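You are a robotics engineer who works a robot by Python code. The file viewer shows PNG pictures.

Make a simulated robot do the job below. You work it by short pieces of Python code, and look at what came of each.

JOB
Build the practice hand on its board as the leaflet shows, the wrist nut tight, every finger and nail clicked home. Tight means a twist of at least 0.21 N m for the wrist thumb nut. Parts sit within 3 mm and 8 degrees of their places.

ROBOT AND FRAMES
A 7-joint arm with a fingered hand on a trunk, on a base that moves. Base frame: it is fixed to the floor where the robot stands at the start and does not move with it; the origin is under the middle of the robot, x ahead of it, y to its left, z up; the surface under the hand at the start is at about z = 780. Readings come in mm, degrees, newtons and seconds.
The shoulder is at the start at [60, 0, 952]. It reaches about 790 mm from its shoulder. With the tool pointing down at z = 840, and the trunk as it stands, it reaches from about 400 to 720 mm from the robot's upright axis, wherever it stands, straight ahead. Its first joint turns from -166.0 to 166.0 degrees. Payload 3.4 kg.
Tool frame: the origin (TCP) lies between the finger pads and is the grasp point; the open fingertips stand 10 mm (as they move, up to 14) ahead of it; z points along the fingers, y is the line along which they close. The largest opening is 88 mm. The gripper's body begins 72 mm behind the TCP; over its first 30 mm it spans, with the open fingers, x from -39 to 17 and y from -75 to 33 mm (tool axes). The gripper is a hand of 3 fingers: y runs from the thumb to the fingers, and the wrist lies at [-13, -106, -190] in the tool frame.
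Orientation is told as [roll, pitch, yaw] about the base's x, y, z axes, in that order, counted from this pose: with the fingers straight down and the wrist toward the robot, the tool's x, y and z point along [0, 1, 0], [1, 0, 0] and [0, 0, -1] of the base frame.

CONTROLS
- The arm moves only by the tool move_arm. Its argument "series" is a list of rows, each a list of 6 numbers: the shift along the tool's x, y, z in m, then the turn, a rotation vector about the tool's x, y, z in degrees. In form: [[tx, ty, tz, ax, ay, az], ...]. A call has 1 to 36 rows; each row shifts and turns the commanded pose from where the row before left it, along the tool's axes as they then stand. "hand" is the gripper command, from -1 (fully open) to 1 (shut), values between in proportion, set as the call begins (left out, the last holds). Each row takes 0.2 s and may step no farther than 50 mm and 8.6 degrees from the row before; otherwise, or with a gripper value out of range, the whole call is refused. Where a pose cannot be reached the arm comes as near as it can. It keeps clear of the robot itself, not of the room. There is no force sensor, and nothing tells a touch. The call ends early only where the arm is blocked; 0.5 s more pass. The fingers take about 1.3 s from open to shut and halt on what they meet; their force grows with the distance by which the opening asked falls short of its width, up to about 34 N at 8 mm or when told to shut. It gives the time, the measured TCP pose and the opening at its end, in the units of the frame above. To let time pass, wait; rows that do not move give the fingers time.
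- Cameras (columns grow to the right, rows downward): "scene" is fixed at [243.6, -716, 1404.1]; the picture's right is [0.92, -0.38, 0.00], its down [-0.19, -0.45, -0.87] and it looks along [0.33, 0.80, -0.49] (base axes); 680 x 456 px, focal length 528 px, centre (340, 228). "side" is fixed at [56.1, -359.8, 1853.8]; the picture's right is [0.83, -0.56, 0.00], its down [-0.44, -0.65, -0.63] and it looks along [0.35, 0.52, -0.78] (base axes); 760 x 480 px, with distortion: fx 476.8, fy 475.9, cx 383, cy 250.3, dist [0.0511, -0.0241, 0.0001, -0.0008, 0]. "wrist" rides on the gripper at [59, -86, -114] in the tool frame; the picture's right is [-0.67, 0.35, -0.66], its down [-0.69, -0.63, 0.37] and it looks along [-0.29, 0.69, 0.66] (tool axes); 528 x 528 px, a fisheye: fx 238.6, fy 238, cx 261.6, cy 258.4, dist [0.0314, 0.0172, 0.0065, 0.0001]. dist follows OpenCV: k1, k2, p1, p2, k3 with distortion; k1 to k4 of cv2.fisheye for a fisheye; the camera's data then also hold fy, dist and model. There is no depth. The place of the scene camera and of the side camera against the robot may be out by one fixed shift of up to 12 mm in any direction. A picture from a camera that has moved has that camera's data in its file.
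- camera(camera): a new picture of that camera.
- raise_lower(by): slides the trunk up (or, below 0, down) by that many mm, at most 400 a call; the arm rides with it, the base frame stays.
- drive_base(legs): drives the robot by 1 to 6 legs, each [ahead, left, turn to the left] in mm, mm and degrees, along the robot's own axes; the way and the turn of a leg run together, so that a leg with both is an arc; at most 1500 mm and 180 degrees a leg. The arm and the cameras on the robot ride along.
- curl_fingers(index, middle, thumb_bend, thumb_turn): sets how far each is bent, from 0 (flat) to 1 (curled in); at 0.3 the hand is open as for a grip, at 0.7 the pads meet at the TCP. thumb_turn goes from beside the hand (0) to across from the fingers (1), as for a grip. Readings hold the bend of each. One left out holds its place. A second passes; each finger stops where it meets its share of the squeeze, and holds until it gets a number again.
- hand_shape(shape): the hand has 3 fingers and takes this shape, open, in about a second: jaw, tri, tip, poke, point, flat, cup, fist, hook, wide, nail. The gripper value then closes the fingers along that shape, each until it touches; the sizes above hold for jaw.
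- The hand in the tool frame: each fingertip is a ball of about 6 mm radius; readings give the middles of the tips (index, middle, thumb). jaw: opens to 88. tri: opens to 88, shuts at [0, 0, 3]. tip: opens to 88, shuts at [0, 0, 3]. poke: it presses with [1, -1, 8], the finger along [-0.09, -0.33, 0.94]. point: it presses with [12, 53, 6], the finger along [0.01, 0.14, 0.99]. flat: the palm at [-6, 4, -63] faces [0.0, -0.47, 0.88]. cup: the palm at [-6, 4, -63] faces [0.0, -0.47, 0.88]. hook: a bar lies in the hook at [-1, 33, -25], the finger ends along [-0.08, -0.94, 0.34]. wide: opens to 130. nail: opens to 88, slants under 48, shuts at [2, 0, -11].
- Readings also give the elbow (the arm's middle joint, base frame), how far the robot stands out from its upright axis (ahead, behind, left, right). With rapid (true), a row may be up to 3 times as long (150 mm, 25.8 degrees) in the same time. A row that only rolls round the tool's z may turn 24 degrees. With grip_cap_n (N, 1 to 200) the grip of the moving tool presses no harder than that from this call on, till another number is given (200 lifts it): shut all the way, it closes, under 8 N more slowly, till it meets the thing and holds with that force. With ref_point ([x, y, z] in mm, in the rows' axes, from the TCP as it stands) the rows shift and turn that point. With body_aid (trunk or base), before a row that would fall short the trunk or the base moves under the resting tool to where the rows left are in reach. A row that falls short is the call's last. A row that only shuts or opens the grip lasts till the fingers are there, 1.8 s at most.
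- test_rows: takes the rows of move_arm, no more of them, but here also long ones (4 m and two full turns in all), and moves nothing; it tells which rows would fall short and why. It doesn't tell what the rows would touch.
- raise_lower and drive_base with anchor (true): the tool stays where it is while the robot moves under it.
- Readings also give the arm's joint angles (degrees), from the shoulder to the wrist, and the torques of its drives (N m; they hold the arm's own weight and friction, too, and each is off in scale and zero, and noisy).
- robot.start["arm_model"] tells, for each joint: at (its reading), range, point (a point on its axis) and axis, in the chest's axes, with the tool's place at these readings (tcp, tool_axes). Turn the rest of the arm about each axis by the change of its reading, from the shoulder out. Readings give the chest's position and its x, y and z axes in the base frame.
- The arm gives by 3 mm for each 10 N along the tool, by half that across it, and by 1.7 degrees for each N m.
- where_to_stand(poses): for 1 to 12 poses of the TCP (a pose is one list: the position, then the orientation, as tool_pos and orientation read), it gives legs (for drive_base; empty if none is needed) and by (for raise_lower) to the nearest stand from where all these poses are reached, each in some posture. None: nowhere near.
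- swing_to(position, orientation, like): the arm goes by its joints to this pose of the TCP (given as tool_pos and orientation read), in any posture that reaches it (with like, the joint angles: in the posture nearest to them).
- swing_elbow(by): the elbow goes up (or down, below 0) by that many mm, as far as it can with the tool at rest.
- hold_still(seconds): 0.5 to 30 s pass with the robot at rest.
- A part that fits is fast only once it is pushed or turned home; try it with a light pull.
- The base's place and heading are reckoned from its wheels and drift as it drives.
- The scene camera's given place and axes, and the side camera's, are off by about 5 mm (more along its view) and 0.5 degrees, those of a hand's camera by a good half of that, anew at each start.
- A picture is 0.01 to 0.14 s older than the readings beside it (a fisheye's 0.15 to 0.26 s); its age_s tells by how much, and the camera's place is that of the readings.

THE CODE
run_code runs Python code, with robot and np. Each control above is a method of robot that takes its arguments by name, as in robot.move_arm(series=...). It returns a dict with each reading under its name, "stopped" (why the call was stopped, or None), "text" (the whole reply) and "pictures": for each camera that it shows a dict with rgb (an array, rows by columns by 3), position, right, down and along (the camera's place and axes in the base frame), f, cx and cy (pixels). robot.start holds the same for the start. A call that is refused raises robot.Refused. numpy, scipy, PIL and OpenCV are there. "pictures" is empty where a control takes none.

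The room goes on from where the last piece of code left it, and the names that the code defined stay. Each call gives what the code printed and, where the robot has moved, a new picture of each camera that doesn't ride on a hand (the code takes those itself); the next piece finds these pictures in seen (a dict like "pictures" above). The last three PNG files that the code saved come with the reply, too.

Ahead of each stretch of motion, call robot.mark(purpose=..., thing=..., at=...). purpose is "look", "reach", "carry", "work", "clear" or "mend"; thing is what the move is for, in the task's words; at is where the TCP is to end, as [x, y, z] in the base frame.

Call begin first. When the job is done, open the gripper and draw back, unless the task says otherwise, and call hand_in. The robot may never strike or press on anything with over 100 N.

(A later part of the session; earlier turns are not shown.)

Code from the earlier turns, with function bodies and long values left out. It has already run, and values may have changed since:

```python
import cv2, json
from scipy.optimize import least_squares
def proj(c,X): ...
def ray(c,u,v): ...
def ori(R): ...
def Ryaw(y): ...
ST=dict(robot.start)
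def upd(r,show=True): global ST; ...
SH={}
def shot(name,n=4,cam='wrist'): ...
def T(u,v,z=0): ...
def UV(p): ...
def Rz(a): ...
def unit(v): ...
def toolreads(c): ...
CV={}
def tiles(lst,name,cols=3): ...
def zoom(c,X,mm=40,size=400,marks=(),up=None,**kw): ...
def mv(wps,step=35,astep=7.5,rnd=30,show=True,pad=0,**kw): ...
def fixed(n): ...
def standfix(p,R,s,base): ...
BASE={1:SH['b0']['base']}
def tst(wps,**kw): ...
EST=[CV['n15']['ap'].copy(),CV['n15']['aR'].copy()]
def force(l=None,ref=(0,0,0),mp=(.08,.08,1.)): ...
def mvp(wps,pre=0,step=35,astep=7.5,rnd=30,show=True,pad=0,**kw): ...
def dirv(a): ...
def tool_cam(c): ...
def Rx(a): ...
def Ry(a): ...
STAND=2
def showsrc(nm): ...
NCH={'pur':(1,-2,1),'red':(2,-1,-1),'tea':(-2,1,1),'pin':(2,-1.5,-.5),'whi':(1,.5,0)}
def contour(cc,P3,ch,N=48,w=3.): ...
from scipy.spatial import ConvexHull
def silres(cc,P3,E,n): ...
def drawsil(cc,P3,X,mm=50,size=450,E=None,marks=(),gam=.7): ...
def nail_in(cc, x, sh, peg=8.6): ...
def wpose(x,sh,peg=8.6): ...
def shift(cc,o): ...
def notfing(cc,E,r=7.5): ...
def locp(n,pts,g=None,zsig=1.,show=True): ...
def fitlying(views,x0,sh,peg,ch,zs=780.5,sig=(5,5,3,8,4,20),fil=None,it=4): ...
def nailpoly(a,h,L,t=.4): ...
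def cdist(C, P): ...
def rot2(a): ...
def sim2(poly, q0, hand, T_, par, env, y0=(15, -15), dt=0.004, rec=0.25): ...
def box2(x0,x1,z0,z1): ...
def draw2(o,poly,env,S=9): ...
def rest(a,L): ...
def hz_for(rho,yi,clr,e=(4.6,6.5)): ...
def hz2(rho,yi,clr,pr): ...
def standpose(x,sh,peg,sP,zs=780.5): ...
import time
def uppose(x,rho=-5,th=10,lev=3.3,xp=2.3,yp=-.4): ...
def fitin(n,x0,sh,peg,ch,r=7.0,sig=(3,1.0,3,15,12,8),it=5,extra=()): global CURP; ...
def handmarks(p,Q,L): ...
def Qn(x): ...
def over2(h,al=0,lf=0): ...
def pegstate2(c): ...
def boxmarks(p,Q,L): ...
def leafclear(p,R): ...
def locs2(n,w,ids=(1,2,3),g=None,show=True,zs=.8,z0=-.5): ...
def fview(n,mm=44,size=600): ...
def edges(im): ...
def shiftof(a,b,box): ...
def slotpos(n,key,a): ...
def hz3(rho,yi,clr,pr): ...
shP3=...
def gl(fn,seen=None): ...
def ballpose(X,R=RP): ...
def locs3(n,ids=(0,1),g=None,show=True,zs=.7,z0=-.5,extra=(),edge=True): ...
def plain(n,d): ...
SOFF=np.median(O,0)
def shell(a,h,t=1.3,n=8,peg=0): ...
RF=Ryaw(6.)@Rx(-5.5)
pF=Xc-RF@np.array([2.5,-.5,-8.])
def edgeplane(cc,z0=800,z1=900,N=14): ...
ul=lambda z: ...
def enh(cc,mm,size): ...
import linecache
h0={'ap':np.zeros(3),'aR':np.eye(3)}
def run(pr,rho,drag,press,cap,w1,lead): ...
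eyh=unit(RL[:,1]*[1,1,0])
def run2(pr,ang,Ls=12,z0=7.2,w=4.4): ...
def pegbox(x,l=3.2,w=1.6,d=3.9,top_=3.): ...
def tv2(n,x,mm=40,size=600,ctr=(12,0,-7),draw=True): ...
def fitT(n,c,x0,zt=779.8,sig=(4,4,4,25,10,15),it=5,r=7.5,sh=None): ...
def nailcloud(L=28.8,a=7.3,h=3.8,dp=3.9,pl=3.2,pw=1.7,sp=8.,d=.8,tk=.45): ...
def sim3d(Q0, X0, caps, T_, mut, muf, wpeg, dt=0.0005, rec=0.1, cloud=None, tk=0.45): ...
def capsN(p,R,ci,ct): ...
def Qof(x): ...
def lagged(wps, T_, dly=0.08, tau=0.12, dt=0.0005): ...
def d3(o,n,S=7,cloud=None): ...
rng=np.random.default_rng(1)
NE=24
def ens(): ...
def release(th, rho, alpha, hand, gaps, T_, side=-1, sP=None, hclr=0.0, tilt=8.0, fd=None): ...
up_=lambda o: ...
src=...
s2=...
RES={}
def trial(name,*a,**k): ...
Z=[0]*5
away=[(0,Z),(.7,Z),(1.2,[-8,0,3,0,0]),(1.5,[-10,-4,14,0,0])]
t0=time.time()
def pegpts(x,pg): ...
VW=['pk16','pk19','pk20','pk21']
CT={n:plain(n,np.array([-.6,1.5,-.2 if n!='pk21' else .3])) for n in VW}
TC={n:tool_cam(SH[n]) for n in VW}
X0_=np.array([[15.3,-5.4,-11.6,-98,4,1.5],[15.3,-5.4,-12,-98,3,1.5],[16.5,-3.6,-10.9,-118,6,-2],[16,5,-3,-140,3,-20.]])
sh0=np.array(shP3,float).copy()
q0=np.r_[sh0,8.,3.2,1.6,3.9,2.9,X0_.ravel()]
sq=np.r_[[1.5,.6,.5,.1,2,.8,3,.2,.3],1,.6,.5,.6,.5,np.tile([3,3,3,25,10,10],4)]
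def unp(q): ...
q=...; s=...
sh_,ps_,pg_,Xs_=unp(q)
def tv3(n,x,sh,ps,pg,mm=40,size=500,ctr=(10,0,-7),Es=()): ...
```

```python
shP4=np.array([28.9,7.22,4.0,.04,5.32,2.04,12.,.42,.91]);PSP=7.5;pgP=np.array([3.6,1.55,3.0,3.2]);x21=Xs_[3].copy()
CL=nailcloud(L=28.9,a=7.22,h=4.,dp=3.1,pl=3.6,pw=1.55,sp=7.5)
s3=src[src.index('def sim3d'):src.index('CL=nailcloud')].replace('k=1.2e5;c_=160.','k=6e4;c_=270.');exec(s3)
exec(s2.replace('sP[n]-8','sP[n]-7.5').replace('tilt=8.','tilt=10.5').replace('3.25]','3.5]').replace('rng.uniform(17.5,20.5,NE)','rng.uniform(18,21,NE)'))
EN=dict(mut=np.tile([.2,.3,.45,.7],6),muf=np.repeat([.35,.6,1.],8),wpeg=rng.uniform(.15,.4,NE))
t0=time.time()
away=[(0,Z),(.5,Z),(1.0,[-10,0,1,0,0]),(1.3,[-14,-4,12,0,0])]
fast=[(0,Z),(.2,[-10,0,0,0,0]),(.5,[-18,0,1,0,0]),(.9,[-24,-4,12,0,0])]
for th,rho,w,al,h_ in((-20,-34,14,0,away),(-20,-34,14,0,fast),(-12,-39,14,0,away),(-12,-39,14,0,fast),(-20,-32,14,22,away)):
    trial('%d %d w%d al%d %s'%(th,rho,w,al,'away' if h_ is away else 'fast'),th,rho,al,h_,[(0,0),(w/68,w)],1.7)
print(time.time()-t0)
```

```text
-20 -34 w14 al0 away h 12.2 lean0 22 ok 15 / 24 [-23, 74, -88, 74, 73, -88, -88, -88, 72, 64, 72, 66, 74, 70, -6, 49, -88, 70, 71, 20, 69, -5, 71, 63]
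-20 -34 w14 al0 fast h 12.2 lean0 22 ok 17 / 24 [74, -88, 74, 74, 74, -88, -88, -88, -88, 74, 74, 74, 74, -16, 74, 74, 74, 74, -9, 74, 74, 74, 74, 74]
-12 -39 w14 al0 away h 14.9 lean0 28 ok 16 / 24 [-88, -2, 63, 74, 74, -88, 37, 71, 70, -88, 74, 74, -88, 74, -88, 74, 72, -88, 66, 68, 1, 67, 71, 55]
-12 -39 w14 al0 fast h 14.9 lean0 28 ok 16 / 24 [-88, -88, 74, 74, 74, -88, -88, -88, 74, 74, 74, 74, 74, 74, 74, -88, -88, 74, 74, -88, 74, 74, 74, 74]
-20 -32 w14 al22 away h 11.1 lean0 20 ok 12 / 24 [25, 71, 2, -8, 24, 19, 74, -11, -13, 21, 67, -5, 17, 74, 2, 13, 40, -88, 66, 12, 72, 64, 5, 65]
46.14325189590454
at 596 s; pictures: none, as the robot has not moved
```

```python
EN=dict(mut=np.tile([.3,.45,.6,.8],6),muf=np.repeat([.6,.9,1.3],8),wpeg=rng.uniform(.15,.4,NE))
t0=time.time()
for th,rho in((-28,-28),(-20,-28),(-20,-34),(-12,-39)):
  for w in(4,7,11):
    trial('%d %d w%d'%(th,rho,w),th,rho,0,[(0,Z),(1,Z)],[(0,0),(w/68,w)],.6)
print(time.time()-t0)
```

```text
-28 -28 w4 h 7.6 lean0 16 ok 15 / 24 [28, -81, 19, 8, -86, 22, 8, 7, 22, 24, 18, 20, 25, 21, 22, 21, 22, 23, 20, 28, 24, 32, 26, 33]
-28 -28 w7 h 7.8 lean0 16 ok 18 / 24 [21, -85, 21, 26, 24, 7, 8, -76, 25, 30, 24, 25, 23, 21, 22, 27, 29, 23, 6, 27, 20, 26, 27, 29]
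-28 -28 w11 h 8.6 lean0 15 ok 18 / 24 [36, -74, 34, 27, -84, 25, -58, -70, 37, 29, 21, 32, 32, 25, 26, 8, 37, 23, 30, 26, 23, 8, 36, 34]
-20 -28 w4 h 6.6 lean0 16 ok 15 / 24 [24, -15, 20, 9, -89, -86, -85, -26, 22, 28, 18, 23, 23, 22, 21, 22, 24, 18, 21, 22, 24, 26, 21, 23]
-20 -28 w7 h 7.3 lean0 17 ok 16 / 24 [-89, -85, 22, 21, -88, -85, 23, -71, 27, 29, 4, 24, 32, 27, 24, 20, 26, 21, 21, 28, 26, 19, 26, 25]
-20 -28 w11 h 8.2 lean0 16 ok 16 / 24 [22, -89, 31, 24, -89, 18, -67, 0, 22, 30, 24, 19, 24, 28, 29, -89, 24, 26, 28, 6, 27, 29, 32, 24]
-20 -34 w4 h 9.6 lean0 22 ok 14 / 24 [10, -24, 24, 19, -88, 20, 17, 22, 29, 23, 16, 19, 22, 21, 22, 23, 25, 21, 19, 21, 28, 33, 26, 14]
-20 -34 w7 h 10.4 lean0 22 ok 15 / 24 [22, -87, 21, 25, 16, 28, -64, 7, 21, 20, 21, 33, 30, 23, 21, -89, 21, 19, 22, 20, 24, 22, 19, 22]
-20 -34 w11 h 11.5 lean0 22 ok 18 / 24 [30, 28, 30, 26, 27, 22, 32, 15, 8, 15, 7, 25, 26, 26, 26, -85, 22, 25, 23, 17, 24, 26, 25, 26]
-12 -39 w4 h 11.8 lean0 28 ok 5 / 24 [29, 18, 10, 19, 19, 25, 17, 21, 20, 35, 12, 18, 9, 12, 19, 18, 21, 19, 14, 17, 17, 20, 14, 14]
-12 -39 w7 h 12.8 lean0 28 ok 5 / 24 [17, -85, 15, 12, 28, 13, 25, -86, 23, 22, 13, -76, 21, 12, -77, 11, 18, 16, 20, 15, -83, 16, 18, 10]
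-12 -39 w11 h 14.0 lean0 28 ok 13 / 24 [9, 23, 26, 27, 33, 25, 20, 30, 28, 24, 21, 18, 29, -87, 25, 20, 19, 17, 16, 24, -86, 19, -88, 23]
42.852155447006226
at 596 s; pictures: none, as the robot has not moved
```

```python
EN=dict(mut=np.tile([.3,.45,.6,.8],6),muf=np.repeat([.75,1.,1.3],8),wpeg=rng.uniform(.15,.4,NE))
t0=time.time()
paths={'y':[(0,Z),(.6,Z),(1.3,[-22,0,0,0,0]),(1.6,[-24,0,12,0,0])],
'yx':[(0,Z),(.6,Z),(1.3,[-16,-12,0,0,0]),(1.6,[-18,-14,12,0,0])],
'low':[(0,Z),(.6,Z),(1.2,[-8,0,-7,10,16]),(1.6,[-22,-4,-7,10,16]),(1.8,[-24,-4,6,10,16])],
'y+':[(0,Z),(.6,Z),(1.3,[-20,7,0,0,0]),(1.6,[-22,7,12,0,0])]}
for k_,h_ in paths.items():
    o=trial(k_,-24,-28,0,h_,[(0,0),(.09,6),(.6,6),(.7,10)],2.3);print('    stage1',up_(o[6]).tolist());print('    heading',np.round(np.degrees(np.arctan2(o[-1][2][:,1,0],o[-1][2][:,0,0]))).astype(int).tolist())
print(time.time()-t0)
tiles([d3(RES[k][i],10) for k in('y','low') for i in(0,6,11,14,17,23)],'/tmp/a.png',6)
```

```text
y h 8.2 lean0 16 ok 15 / 24 [74, 74, 74, 74, 74, -88, 74, -88, -12, 74, 74, 74, 74, 74, 74, 74, 20, 74, -9, -88, 24, -90, 16, -13]
    stage1 [21, 20, 22, 29, 22, -86, 21, -76, 3, 25, 19, 17, 21, 26, 20, 22, 21, 17, 3, -14, 25, 18, 19, 4]
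    heading [-98, -110, -116, -152, -104, -121, -93, -109, -11, -111, -96, -104, -124, -101, -95, -101, -105, -114, -29, -91, -110, -85, -110, -3]
yx h 8.2 lean0 16 ok 17 / 24 [74, 74, 74, -89, 74, -88, 74, -88, 74, 74, 74, -88, -88, 74, 74, 74, 74, 69, 15, 74, -87, 74, 66, 71]
    stage1 [20, 20, 24, 18, 26, -85, 24, -87, 20, 21, 19, -81, 17, 22, 23, 21, 23, 20, 29, 23, 19, 23, 22, 24]
    heading [-83, -78, -75, -173, -79, -111, -71, -130, -87, -80, -69, -86, -94, -85, -81, -83, -83, -80, 119, -72, -105, -89, -85, -88]
low h 8.2 lean0 16 ok 16 / 24 [74, 74, 73, 74, 74, -88, 74, -77, 25, 27, 74, -88, 22, 25, 73, -78, 22, 24, -28, -77, 21, -88, 24, -88]
    stage1 [27, 23, 24, 26, 19, -87, 25, 0, 18, 21, 21, -87, 20, 20, 25, 6, 22, 26, 19, 6, 26, 3, 23, -87]
    heading [-122, -112, -115, -128, -115, -55, -118, -156, -105, -108, -128, -114, -109, -104, -116, -125, -109, -111, -130, -151, -108, -103, -111, -115]
y+ h 8.2 lean0 16 ok 22 / 24 [73, 72, 74, 73, 70, 74, 40, -88, 32, 69, 74, 39, 74, 74, 74, 74, -12, 21, 74, 74, 21, 74, 26, 27]
    stage1 [20, 24, 24, 18, 22, 18, 24, -89, 22, 21, 25, 25, 22, 26, 25, 21, 4, 22, 16, 26, 21, 16, 22, 19]
    heading [-142, -137, -132, -127, -143, -103, -151, -116, -142, -137, -132, -159, -133, -134, -135, -136, -13, -119, -115, -132, -112, -114, -126, -121]
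54.02885460853577
at 596 s; pictures: a.png
```

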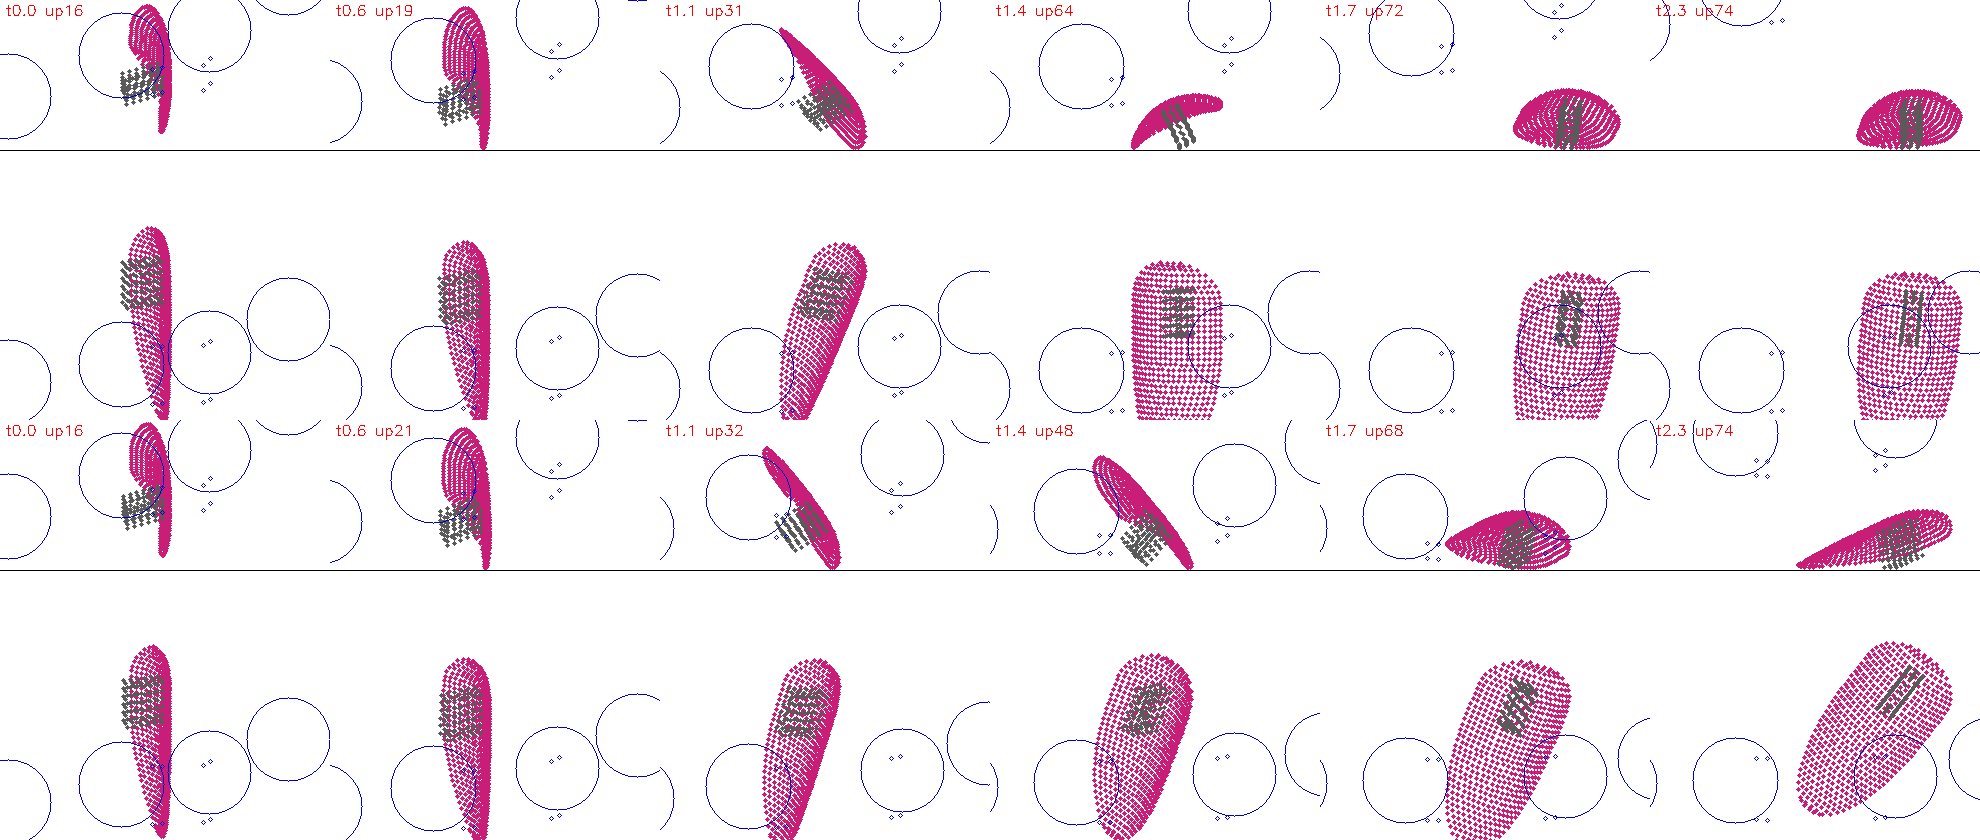

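```python
c=CT['pk21'];ZT=779.9
for n in VW: print(n,SH[n]['tips'][[0,2]].tolist(),'lowest',round(nail_in(CT[n],Xs_[VW.index(n)],sh_,ps_)[:,2].min(),1),'index bottom',round((CT[n]['ap']+CT[n]['aR']@SH[n]['tips'][0])[2]-6,1))
Pn_=x21[:3]+CL[0]@Qof(x21).T
A_,B_,r_,_=capsN(np.zeros((1,3)),np.eye(3),np.array([[2.7,8.8,-9.6]]),np.array([[2.,-10.1,-11.3]]))
def segd(P,a,b): e=b-a;t=np.clip((P-a)@e/(e@e),0,1);return np.linalg.norm(P-a-t[:,None]*e,axis=1)
print('gaps',[round(float(segd(Pn_,A_[0,g],B_[0,g]).min()-r_[g]-.45),2) for g in range(6)])
def repinch(dyaw,dth,back,clr,w=6.4,T_=2.4,dx=0,rho1=-9):
    R0_=Ryaw(0.)@Ry(3)@Rx(-9);ci0=np.array([2.7,8.8,-9.6]);ct0=np.array([2.,-10.1,-11.3]);Qs=[];Xs=[];ps=[]
    for n in range(NE):
        x=x21+rng.normal(0,1,6)*[.3,.3,0,3,0,2];Pw=(x[:3]+CL[0]@Qof(x).T);z=-(Pw@R0_.T)[:,2].min()+.45
        for _ in range(30):
            if min(segd(x[:3]+CL[0]@Qof(x).T,A_[0,g],B_[0,g]).min()-r_[g]-.45 for g in(0,2,3))>-.1:break
            x[:3]+=R0_.T@[-.15,0,0]
        ps.append([0,0,z]);Qs.append(R0_@Qof(x));Xs.append(R0_@x[:3]+[0,0,z])
    ps=np.array(ps);I0=ps+R0_@ci0;R1=Ryaw(dyaw)@Ry(3+dth)@Rx(rho1);low=max(6,-min((R1@[sx,-4.2,6.1])[2] for sx in(-4.5,4.5))+.4)
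    I1=I0+R1[:,1]*[1,1,0]*back+R1[:,0]*[1,1,0]*dx;I1[:,2]=low+clr+rng.uniform(0,.6,NE)
    def caps(t):
        s=np.clip((t-.3)/.9,0,1);s=s*s*(3-2*s);R=Ryaw(dyaw*s)@Ry(3+dth*s)@Rx(-9+(rho1+9)*s);p=I0+(I1-I0)*s-R@ci0;u=np.clip((t-1.4)/.6,0,1)
        return capsN(p,R,np.tile(ci0+u*np.array([.5,-3.2,-.5]),(NE,1)),np.tile(ct0+u*np.array([.6,2.8,0]),(NE,1)))
    o=sim3d(np.array(Qs),np.array(Xs),caps,T_,**EN);t,root,Q,A,B,r=o[-1];mid=(A[:,0]+A[:,1])/2;l=np.einsum('nji,nj->ni',Q,mid-root)
    print(dyaw,dth,back,'\n  start',up_(o[3]).tolist(),'\n  before',up_(o[13]).tolist(),'\n  after',up_(o[-1]).tolist(),'\n  s',np.round(l[:,0]+7.5).astype(int).tolist(),'\n  lat',np.round(l[:,1]).astype(int).tolist());return o
print(ori(Ryaw(-20.)),Ryaw(-20.)@[1,0,0],Ryaw(0.)@Qof(x21)[:,0])
t0=time.time();o1=repinch(-20,12,3,0);o2=repinch(-20,12,0,0);print(time.time()-t0)
tiles([d3(o[i],10) for o in(o1,o2) for i in(3,7,9,13,17,24)],'/tmp/a.png',6)
```

```text
pk16 [[3.3, 4.2, -10.4], [2.9, -8.8, -11.5]] lowest 787.6 index bottom 787.3
pk19 [[3.3, 4.2, -10.4], [2.1, -9.1, -12.4]] lowest 782.1 index bottom 781.7
pk20 [[2.5, 5.8, -9.8], [2.3, -10.6, -12.0]] lowest 779.6 index bottom 779.9
pk21 [[2.7, 8.8, -9.0], [2.0, -10.1, -10.8]] lowest 780.0 index bottom 785.5
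gaps [-2.73, 6.05, -0.64, -0.5, 4.62, 6.05]
[  0.   0. -20.] [0.34 0.94 0.  ] [-0.34 -0.94  0.09]
-20 12 3 
  start [-72, -67, -64, -61, -87, -65, -60, -59, -69, -64, -63, -55, -67, -67, -66, -60, -66, -66, -61, -62, -65, -61, -64, -61] 
  before [-62, -57, -67, -65, -66, -58, -59, -66, -67, -66, -58, -64, -68, -65, -62, -65, -69, -68, -65, -67, -68, -64, -61, -67] 
  after [-60, -59, -73, -67, -61, -59, -62, -69, -66, -67, -59, -71, -71, -61, -62, -74, -72, -71, -70, -61, -71, -69, -60, -66] 
  s [20, 21, 20, 21, 21, 23, 21, 21, 20, 21, 21, 22, 22, 20, 22, 20, 22, 22, 22, 21, 23, 20, 23, 21] 
  lat [-6, -6, -5, -5, -6, -6, -6, -5, -6, -5, -6, -5, -4, -6, -6, -5, -4, -4, -4, -6, -4, -5, -5, -6]
-20 12 0 
  start [-67, -69, -67, -63, -65, -66, -64, -61, -67, -65, -63, -62, -73, -67, -64, -62, -70, -67, -61, -59, -67, -65, -62, -61] 
  before [-66, -65, -64, -64, -57, -65, -66, -64, -63, -66, -65, -66, -64, -67, -66, -57, -64, -65, -59, -55, -67, -60, -54, -54] 
  after [-72, -69, -60, -68, -60, -63, -71, -71, -70, -67, -71, -69, -69, -63, -70, -53, -65, -63, -55, -50, -72, -66, -53, -54] 
  s [20, 22, 18, 21, 23, 21, 22, 21, 23, 21, 21, 21, 22, 20, 21, 20, 21, 21, 23, 20, 22, 22, 21, 21] 
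  lat [-5, -5, -6, -5, -5, -6, -5, -5, -4, -5, -5, -5, -5, -6, -5, -5, -6, -6, -5, -5, -5, -5, -5, -5]
30.61077332496643
at 596 s; pictures: a.png
```

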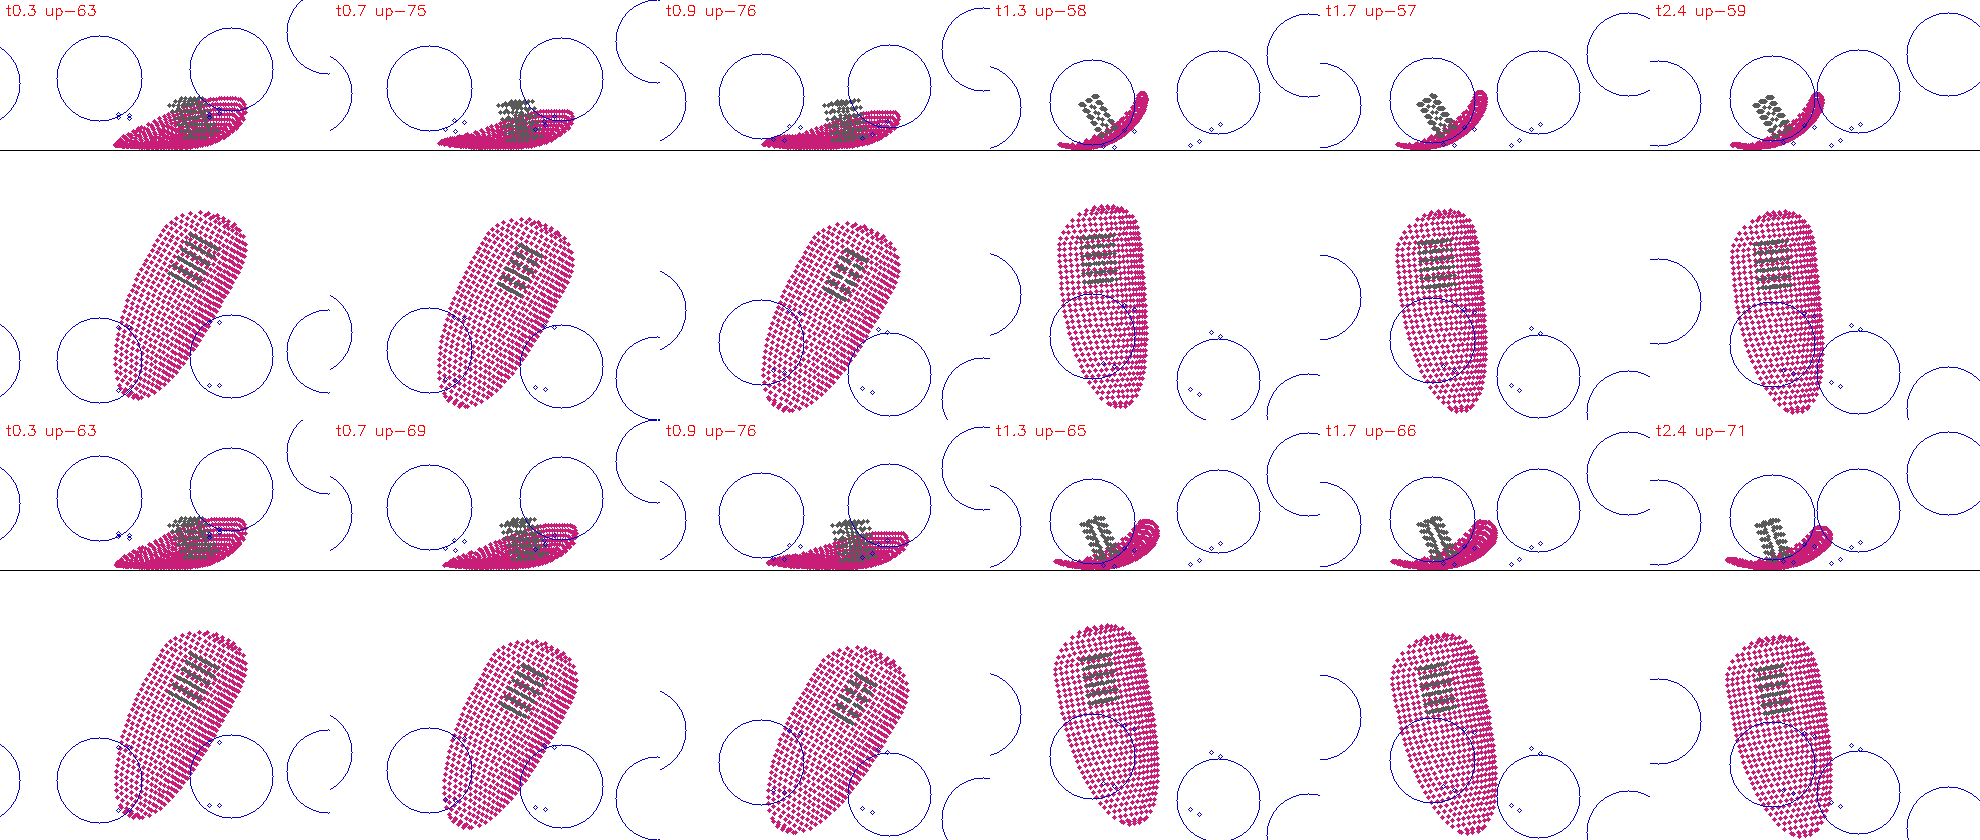

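```python
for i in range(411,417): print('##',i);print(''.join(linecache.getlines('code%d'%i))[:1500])
print(ori(RF),UV(pF))
for n in('pk10','pk11','pk12','pk13'):
    if n in CV: print(n,UV(CV[n]['ap']),ori(CV[n]['aR']),SH[n]['tips'][[0,2]].tolist(),UV(standfix(*toolreads(SH[n]),STAND,BASE[STAND])[0]))
```

```text
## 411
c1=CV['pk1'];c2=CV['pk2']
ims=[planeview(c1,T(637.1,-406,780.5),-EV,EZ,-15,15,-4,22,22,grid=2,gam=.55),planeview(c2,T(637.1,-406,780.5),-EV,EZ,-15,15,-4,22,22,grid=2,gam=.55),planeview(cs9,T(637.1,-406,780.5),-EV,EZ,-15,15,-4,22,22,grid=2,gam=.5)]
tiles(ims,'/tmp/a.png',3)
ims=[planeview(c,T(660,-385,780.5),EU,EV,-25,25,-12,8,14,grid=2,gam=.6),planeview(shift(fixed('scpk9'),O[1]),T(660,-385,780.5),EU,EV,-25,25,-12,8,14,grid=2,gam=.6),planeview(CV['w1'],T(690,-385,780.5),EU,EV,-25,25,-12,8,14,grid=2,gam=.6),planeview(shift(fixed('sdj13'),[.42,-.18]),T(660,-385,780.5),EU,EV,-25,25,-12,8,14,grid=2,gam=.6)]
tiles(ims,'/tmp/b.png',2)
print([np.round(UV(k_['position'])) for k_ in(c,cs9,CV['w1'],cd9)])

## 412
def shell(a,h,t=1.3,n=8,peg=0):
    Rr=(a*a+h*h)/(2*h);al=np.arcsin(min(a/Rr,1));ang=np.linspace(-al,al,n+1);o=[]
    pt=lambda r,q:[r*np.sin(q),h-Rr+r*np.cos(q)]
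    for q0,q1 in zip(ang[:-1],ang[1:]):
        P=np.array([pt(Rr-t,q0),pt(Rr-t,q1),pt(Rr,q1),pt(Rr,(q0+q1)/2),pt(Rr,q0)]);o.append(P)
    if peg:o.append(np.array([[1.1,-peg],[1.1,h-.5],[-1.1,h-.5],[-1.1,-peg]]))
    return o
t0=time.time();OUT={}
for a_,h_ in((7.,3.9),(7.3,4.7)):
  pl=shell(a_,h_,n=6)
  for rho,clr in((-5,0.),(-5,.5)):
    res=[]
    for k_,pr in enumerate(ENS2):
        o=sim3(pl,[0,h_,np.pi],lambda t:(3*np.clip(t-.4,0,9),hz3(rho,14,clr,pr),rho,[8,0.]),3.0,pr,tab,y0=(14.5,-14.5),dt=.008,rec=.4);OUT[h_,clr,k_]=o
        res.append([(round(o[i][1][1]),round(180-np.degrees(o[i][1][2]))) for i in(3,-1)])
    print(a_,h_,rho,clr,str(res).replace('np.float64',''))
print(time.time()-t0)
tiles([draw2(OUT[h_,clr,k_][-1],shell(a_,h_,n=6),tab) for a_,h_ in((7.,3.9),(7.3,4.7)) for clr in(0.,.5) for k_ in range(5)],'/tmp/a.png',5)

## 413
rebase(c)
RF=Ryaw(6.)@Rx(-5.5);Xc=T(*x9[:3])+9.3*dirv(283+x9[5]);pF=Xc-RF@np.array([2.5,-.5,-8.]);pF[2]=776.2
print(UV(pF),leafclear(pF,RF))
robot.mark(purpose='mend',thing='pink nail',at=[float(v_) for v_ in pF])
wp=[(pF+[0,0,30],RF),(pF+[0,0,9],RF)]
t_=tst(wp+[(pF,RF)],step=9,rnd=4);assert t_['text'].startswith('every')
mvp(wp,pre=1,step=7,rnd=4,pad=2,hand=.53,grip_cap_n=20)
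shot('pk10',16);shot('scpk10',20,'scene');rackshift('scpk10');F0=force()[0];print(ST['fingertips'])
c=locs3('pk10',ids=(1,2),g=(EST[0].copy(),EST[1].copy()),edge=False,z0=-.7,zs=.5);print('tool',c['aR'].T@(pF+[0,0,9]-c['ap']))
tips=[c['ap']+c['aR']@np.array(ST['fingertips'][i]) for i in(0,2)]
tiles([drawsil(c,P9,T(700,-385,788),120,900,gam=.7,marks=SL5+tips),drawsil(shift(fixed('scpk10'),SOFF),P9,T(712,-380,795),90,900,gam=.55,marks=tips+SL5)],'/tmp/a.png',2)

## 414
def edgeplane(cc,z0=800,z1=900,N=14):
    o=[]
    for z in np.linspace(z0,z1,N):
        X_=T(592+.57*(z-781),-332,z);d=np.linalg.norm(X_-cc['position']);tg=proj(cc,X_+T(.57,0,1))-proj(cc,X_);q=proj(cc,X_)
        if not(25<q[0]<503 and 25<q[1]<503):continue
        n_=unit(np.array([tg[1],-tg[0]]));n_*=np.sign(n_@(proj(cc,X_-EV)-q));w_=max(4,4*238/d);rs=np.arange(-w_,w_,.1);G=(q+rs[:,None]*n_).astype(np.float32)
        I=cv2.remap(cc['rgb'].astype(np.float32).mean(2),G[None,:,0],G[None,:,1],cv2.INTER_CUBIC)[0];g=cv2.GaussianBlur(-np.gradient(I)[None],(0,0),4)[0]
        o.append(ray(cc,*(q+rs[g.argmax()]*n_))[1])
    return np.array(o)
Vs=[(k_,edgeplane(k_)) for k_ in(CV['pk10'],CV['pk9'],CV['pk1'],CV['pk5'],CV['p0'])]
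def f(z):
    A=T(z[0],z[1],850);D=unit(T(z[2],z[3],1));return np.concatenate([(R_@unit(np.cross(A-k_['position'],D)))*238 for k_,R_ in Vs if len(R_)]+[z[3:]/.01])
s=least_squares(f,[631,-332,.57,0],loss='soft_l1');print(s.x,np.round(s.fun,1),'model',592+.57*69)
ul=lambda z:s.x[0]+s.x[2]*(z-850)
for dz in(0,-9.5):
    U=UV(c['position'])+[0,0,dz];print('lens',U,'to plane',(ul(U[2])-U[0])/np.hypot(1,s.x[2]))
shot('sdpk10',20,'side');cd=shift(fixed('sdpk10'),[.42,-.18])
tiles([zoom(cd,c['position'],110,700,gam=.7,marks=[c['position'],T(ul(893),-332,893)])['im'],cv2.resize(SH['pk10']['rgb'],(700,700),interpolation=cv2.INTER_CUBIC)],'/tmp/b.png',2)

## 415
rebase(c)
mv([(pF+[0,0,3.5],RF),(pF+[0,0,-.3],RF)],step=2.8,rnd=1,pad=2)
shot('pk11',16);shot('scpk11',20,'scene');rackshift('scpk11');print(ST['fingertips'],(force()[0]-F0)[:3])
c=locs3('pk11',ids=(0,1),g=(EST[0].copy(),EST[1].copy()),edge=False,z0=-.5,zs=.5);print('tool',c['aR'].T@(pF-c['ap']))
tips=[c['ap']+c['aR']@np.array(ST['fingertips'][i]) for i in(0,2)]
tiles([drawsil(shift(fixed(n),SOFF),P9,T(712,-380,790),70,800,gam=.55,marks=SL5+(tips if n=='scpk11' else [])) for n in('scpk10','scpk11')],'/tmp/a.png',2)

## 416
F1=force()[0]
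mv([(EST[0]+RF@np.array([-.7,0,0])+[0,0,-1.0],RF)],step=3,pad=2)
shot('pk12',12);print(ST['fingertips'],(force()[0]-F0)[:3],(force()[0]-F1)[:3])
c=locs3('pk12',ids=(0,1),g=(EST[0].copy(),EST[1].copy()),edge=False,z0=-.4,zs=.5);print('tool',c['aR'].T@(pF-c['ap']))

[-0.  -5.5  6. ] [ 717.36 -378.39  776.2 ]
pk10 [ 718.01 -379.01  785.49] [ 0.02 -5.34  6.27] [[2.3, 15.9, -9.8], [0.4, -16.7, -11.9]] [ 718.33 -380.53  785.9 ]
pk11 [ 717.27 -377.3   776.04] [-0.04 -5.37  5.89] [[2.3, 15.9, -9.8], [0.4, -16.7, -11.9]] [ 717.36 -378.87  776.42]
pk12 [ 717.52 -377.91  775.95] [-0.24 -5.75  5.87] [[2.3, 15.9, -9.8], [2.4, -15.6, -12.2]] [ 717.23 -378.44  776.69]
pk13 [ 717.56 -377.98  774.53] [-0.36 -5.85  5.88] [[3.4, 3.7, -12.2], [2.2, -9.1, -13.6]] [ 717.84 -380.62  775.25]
at 596 s; pictures: none, as the robot has not moved
```

```python
ZT=780.8
c=CT['pk21'];xw=x21.copy()
ray_=unit(TC['pk21']['position']-xw[:3]);zl=nail_in(c,xw,sh_,ps_)[:,2].min();xw[:3]+=ray_*(ZT-zl)/(c['aR']@ray_)[2]
root=c['ap']+c['aR']@xw[:3];Qw=c['aR']@Qof(xw);hd=np.degrees(np.arctan2(Qw[1,0],Qw[0,0]))%360
ctr=root-Qw[:,2]*4.5            # centre of the dome's arc: stays over the contact as it rolls back
lat=dirv(hd+90);rootB=ctr+lat*np.radians(43)*8.5*np.sign(lat@(-eyh))*-1;rootB[2]=ZT+4
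print('heading',hd,'root',UV(root),'on its back',UV(rootB))
RF=Ryaw(hd-270)@Ry(4)@Rx(-5.5);Xc=rootB+10*dirv(hd);pF=Xc-RF@np.array([2.5,-.5,-8.]);pF[2]=776.2
EST[0]=EST[0]+.5*(c['ap']-EST[0]);print(UV(EST[0]),UV(pF),ori(RF))
robot.mark(purpose='mend',thing='pink nail',at=[float(v_) for v_ in pF])
wp=[(EST[0]+[0,0,1.5]+2*eyh,EST[1]),(pF+[0,0,9],RF)]
t_=tst(wp+[(pF,RF)],step=5,astep=5,rnd=1);assert t_['text'].startswith('every')
mvp(wp,pre=1,step=4,astep=5,rnd=1,pad=2,hand=.53,grip_cap_n=20)
shot('pk22',20);shot('scpk22',40,'scene');F0=force()[0];print(ST['fingertips'])
c=plain('pk22',np.array([-.6,1.5,-.2]))
PB=wpose(np.r_[UV(rootB),180,0,hd-283],shP4,PSP)
tiles([drawsil(c,PB,Xc,60,700,gam=.7),drawsil(shift(fixed('scpk22'),SOFF),PB,Xc,60,700,gam=.6)],'/tmp/a.png',2)
```

```text
heading 259.2498981506352 root [ 510.2  -346.52  786.66] on its back [ 513.19 -347.86  784.8 ]
[ 505.89 -362.49  780.86] [ 509.54 -359.3   776.2 ] [  4.02  -5.49 -11.13]
8 every row is in reach
fingertips at the last pose, as now bent (base frame): [[586.0, -231.0, 787.0], [568.0, -239.0, 814.0], [567.0, -228.0, 786.0]]
t 598.8 pos [576.7, -231.7, 784.7] ori [3.5, -5.7, -12.2] w 20.3 stop None 
  q [-25.7, 10.4, -15.6, 136.6, 76.1, -18.6, -44.6] base [136.3, -351.4, 12.0] trunk [-426.0, 164.0]
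[[2.1, 16.7, -9.9], [-7.4, -3.7, -39.9], [1.5, -16.2, -10.9]]
pk22 [ 509.91 -359.11  784.53]
at 599 s; pictures: scene, side, a.png
```

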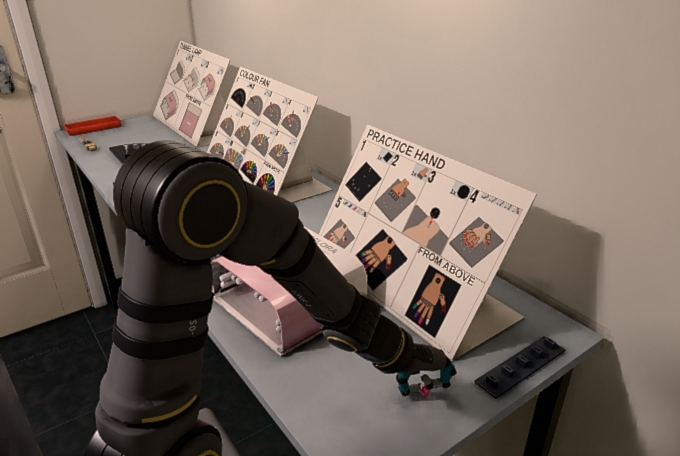

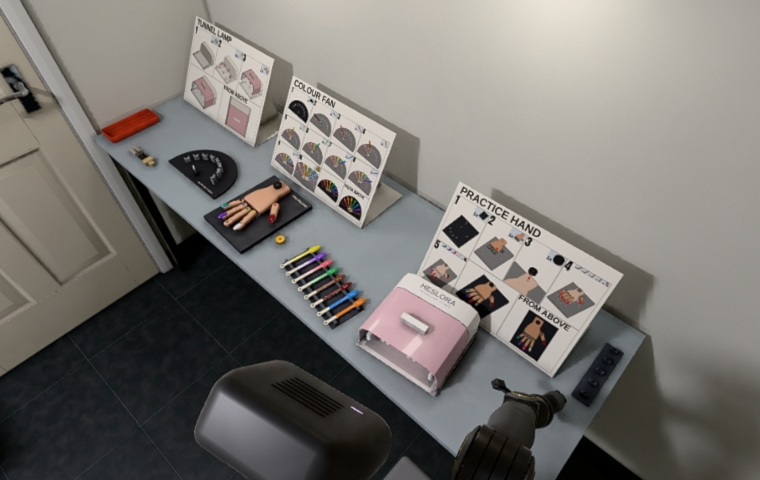

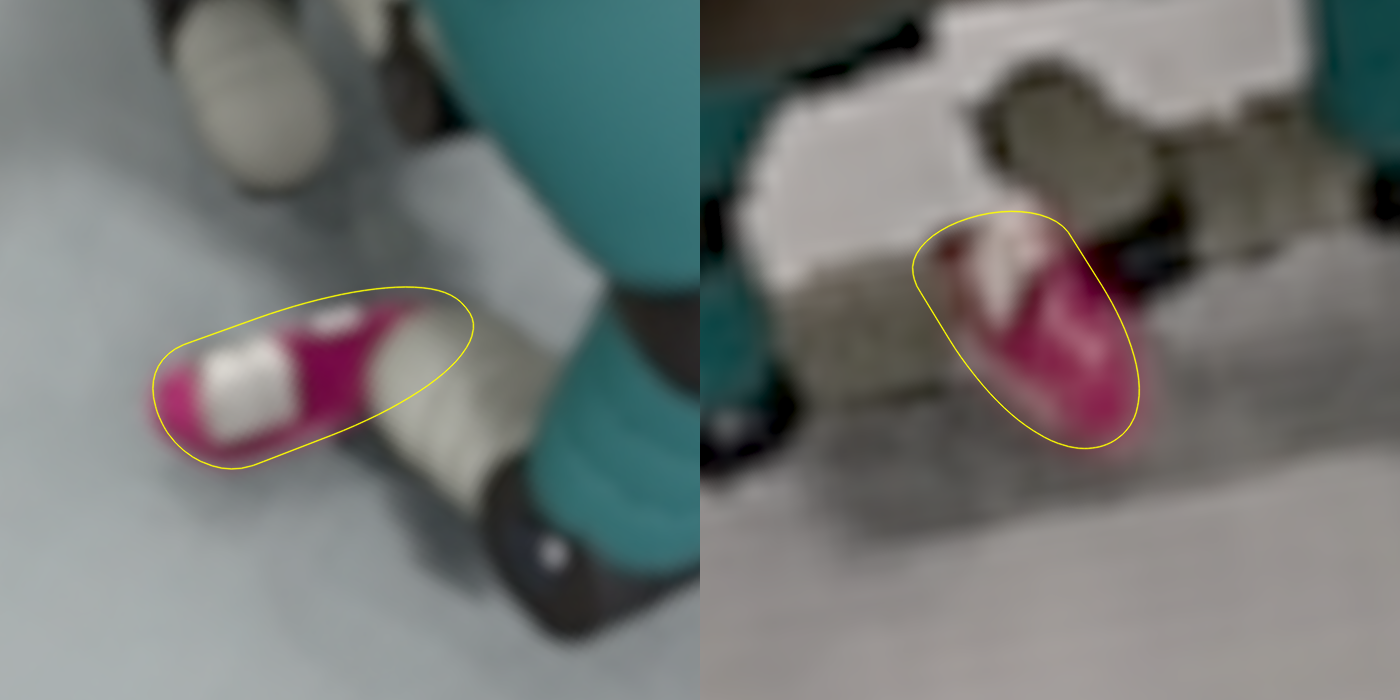

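```python
shot('pk22',40);c=plain('pk22',np.array([-.6,1.5,-.2]));CURP=(c['ap'],c['aR'])
def wpeg(x,pg=None):
    l,w,d,top_=pgP if pg is None else pg;Q=Rz(283+x[5])@Ry(-x[4])@Rx(x[3]);return T(*x[:3])+np.array([[a,b,e] for e in(-d,top_) for a,b in((-l,-w),(l,-w),(l,w),(-l,w))])@Q.T
cs=shift(fixed('scpk22'),SOFF);R_=[]
for r0 in(165,195):
    x,vs=fitlying([(c,.35,0.),(cs,.5,2.)],np.r_[UV(rootB),r0,0,hd-283],shP4,PSP,NCH['pin'],zs=ZT,sig=(5,5,3,20,5,20),fil=lambda c_,E:notfing(c_,E,7.5),it=5);R_.append((x,vs))
def dr(cc,x,E=None,mm=44,size=560):
    v=zoom(cc,T(*x[:3])+6*dirv(283+x[5]),mm,size,gam=.7,sharp=.7)
    for P,col in((wpose(x,shP4,PSP),(255,255,0)),(wpeg(x),(0,255,0))):
        uv=proj(v,P);cv2.polylines(v['im'],[np.round(uv[ConvexHull(uv).vertices]*16).astype(np.int32)],True,col,1,cv2.LINE_AA,4)
    for e in([] if E is None else E):
        o,d=ray(cc,*e);q=proj(v,o+100*d);cv2.circle(v['im'],(int(round(q[0])),int(round(q[1]))),2,(0,255,255),-1)
    return v['im']
tiles([dr(k_,x,vs[i][1]) for x,vs in R_ for i,k_ in enumerate((c,cs))],'/tmp/a.png',2)
```

```text
pk22 [ 509.91 -359.11  784.53]
pose [ 512.68 -347.39  785.05  168.32    0.93  -25.98] sd [0.22 0.22 0.31 0.91 1.58 1.88] rms [0.68, 0.95]
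pose [ 512.69 -347.39  785.04  168.35    0.94  -26.  ] sd [0.22 0.22 0.31 0.91 1.58 1.88] rms [0.69, 0.95]
at 599 s; pictures: a.png
```

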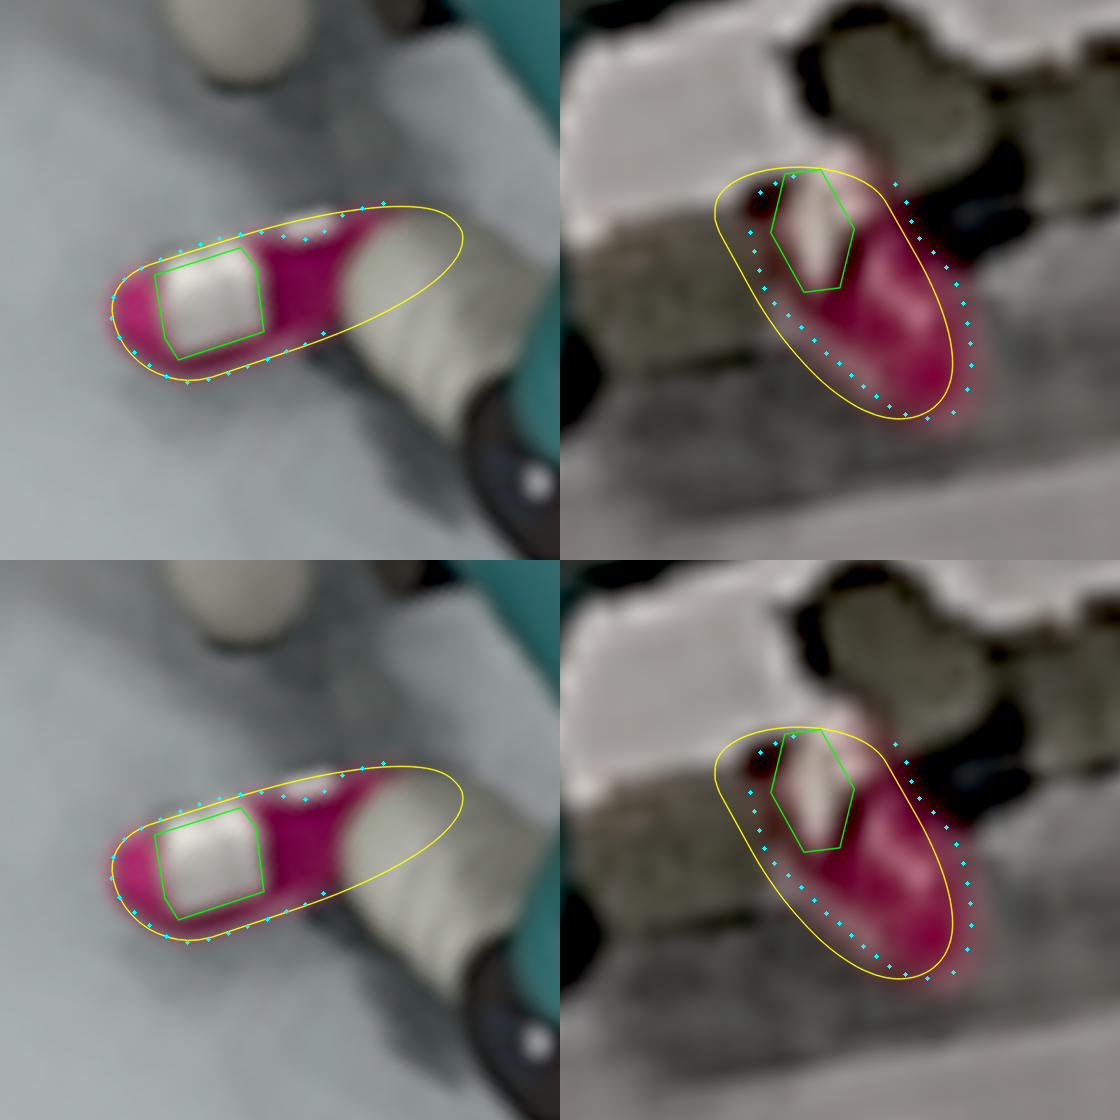

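```python
x22=R_[0][0].copy();hd=283+x22[5]
RF=Ryaw(hd-270+1)@Ry(4)@Rx(-5.5);Xc=T(*x22[:3])+9.3*dirv(hd);pF=Xc-RF@np.array([2.2,0,-8.]);pF[2]=775.7
EST[0]=EST[0]+.7*(c['ap']-EST[0]);print(UV(EST[0]),UV(pF))
robot.mark(purpose='mend',thing='pink nail',at=[float(v_) for v_ in pF])
mv([(pF+[0,0,4],RF),(pF,RF)],step=2.8,rnd=1,pad=2)
shot('pk23',20);shot('scpk23',40,'scene');print(ST['fingertips'],(force()[0]-F0)[:3])
c=plain('pk23',np.array([-.6,1.5,-.2]));cs=shift(fixed('scpk23'),SOFF)
tiles([dr(c,x22,mm=56,size=700),dr(cs,x22,mm=56,size=700)],'/tmp/a.png',2)
```

```text
[ 509.8  -359.17  784.73] [ 508.61 -357.56  775.7 ]
t 600.4 pos [575.7, -230.7, 775.0] ori [4.0, -5.8, -13.6] w 20.9 stop None 
  q [-25.7, 12.2, -14.9, 136.8, 73.1, -19.9, -39.3] base [136.3, -351.4, 12.0] trunk [-426.0, 164.0]
[[2.1, 16.7, -9.9], [-7.4, -3.7, -39.9], [2.1, -17.4, -12.1]] [ 1.62  0.37 -1.86]
pk23 [ 509.2  -358.37  775.76]
at 600 s; pictures: scene, side, a.png
```

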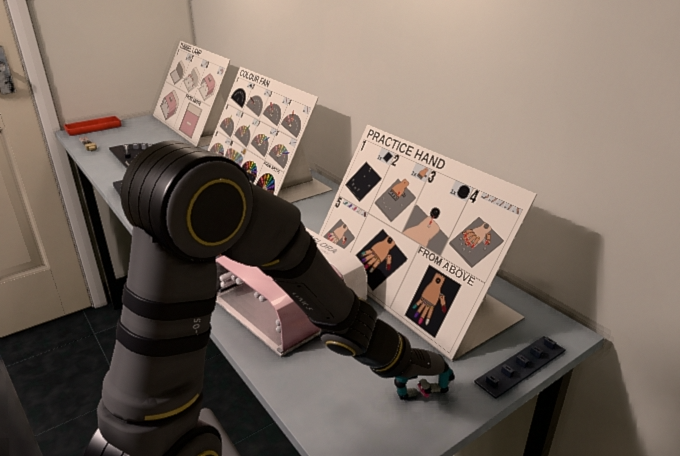

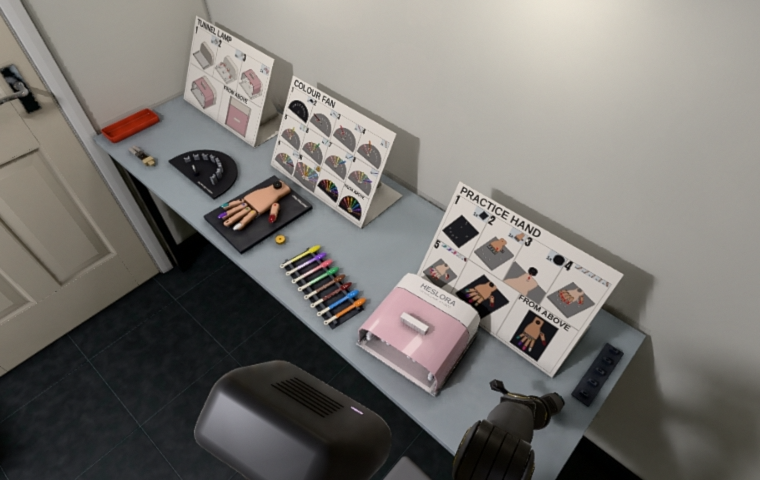

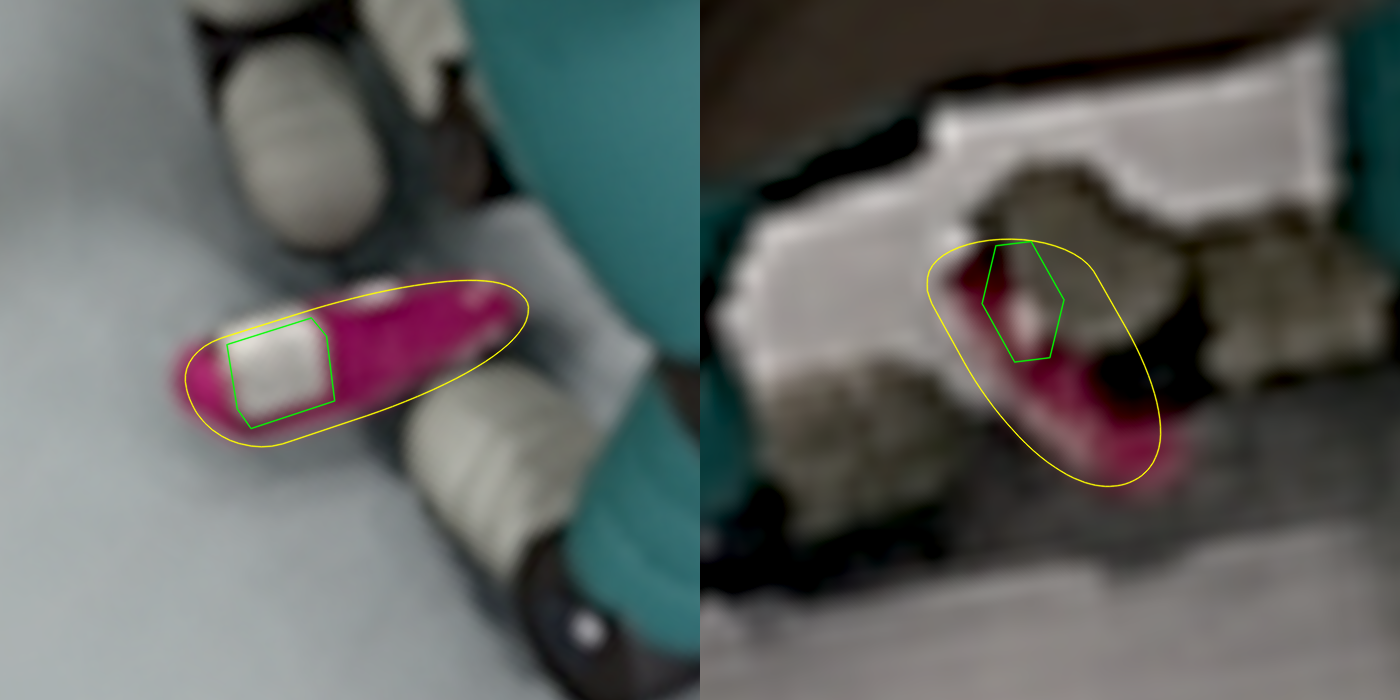

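```python
upd(robot.move_arm(series=[[0.]*6],hand=1,grip_cap_n=6));print(ST['fingertips'],(force()[0]-F0)[:3])
shot('pk24',20);shot('scpk24',40,'scene')
c=plain('pk24',np.array([-.6,1.5,-.2]));cs=shift(fixed('scpk24'),SOFF)
tiles([tv2('pk24',0,mm=50,size=700,ctr=(8,0,-7),draw=False),dr(cs,x22,mm=56,size=700)],'/tmp/a.png',2)
```

```text
t 602.1 pos [575.8, -230.5, 774.8] ori [3.9, -5.9, -13.6] w 3.1 stop None 
  q [-25.7, 12.2, -14.8, 136.8, 72.9, -19.9, -39.1] base [136.3, -351.4, 12.0] trunk [-426.0, 164.0]
[[3.6, 4.5, -11.1], [-6.8, -3.3, -43.3], [3.7, -7.3, -12.3]] [-1.65  0.18  1.44]
pk24 [ 509.37 -358.21  775.59]
at 602 s; pictures: scene, side, a.png
```

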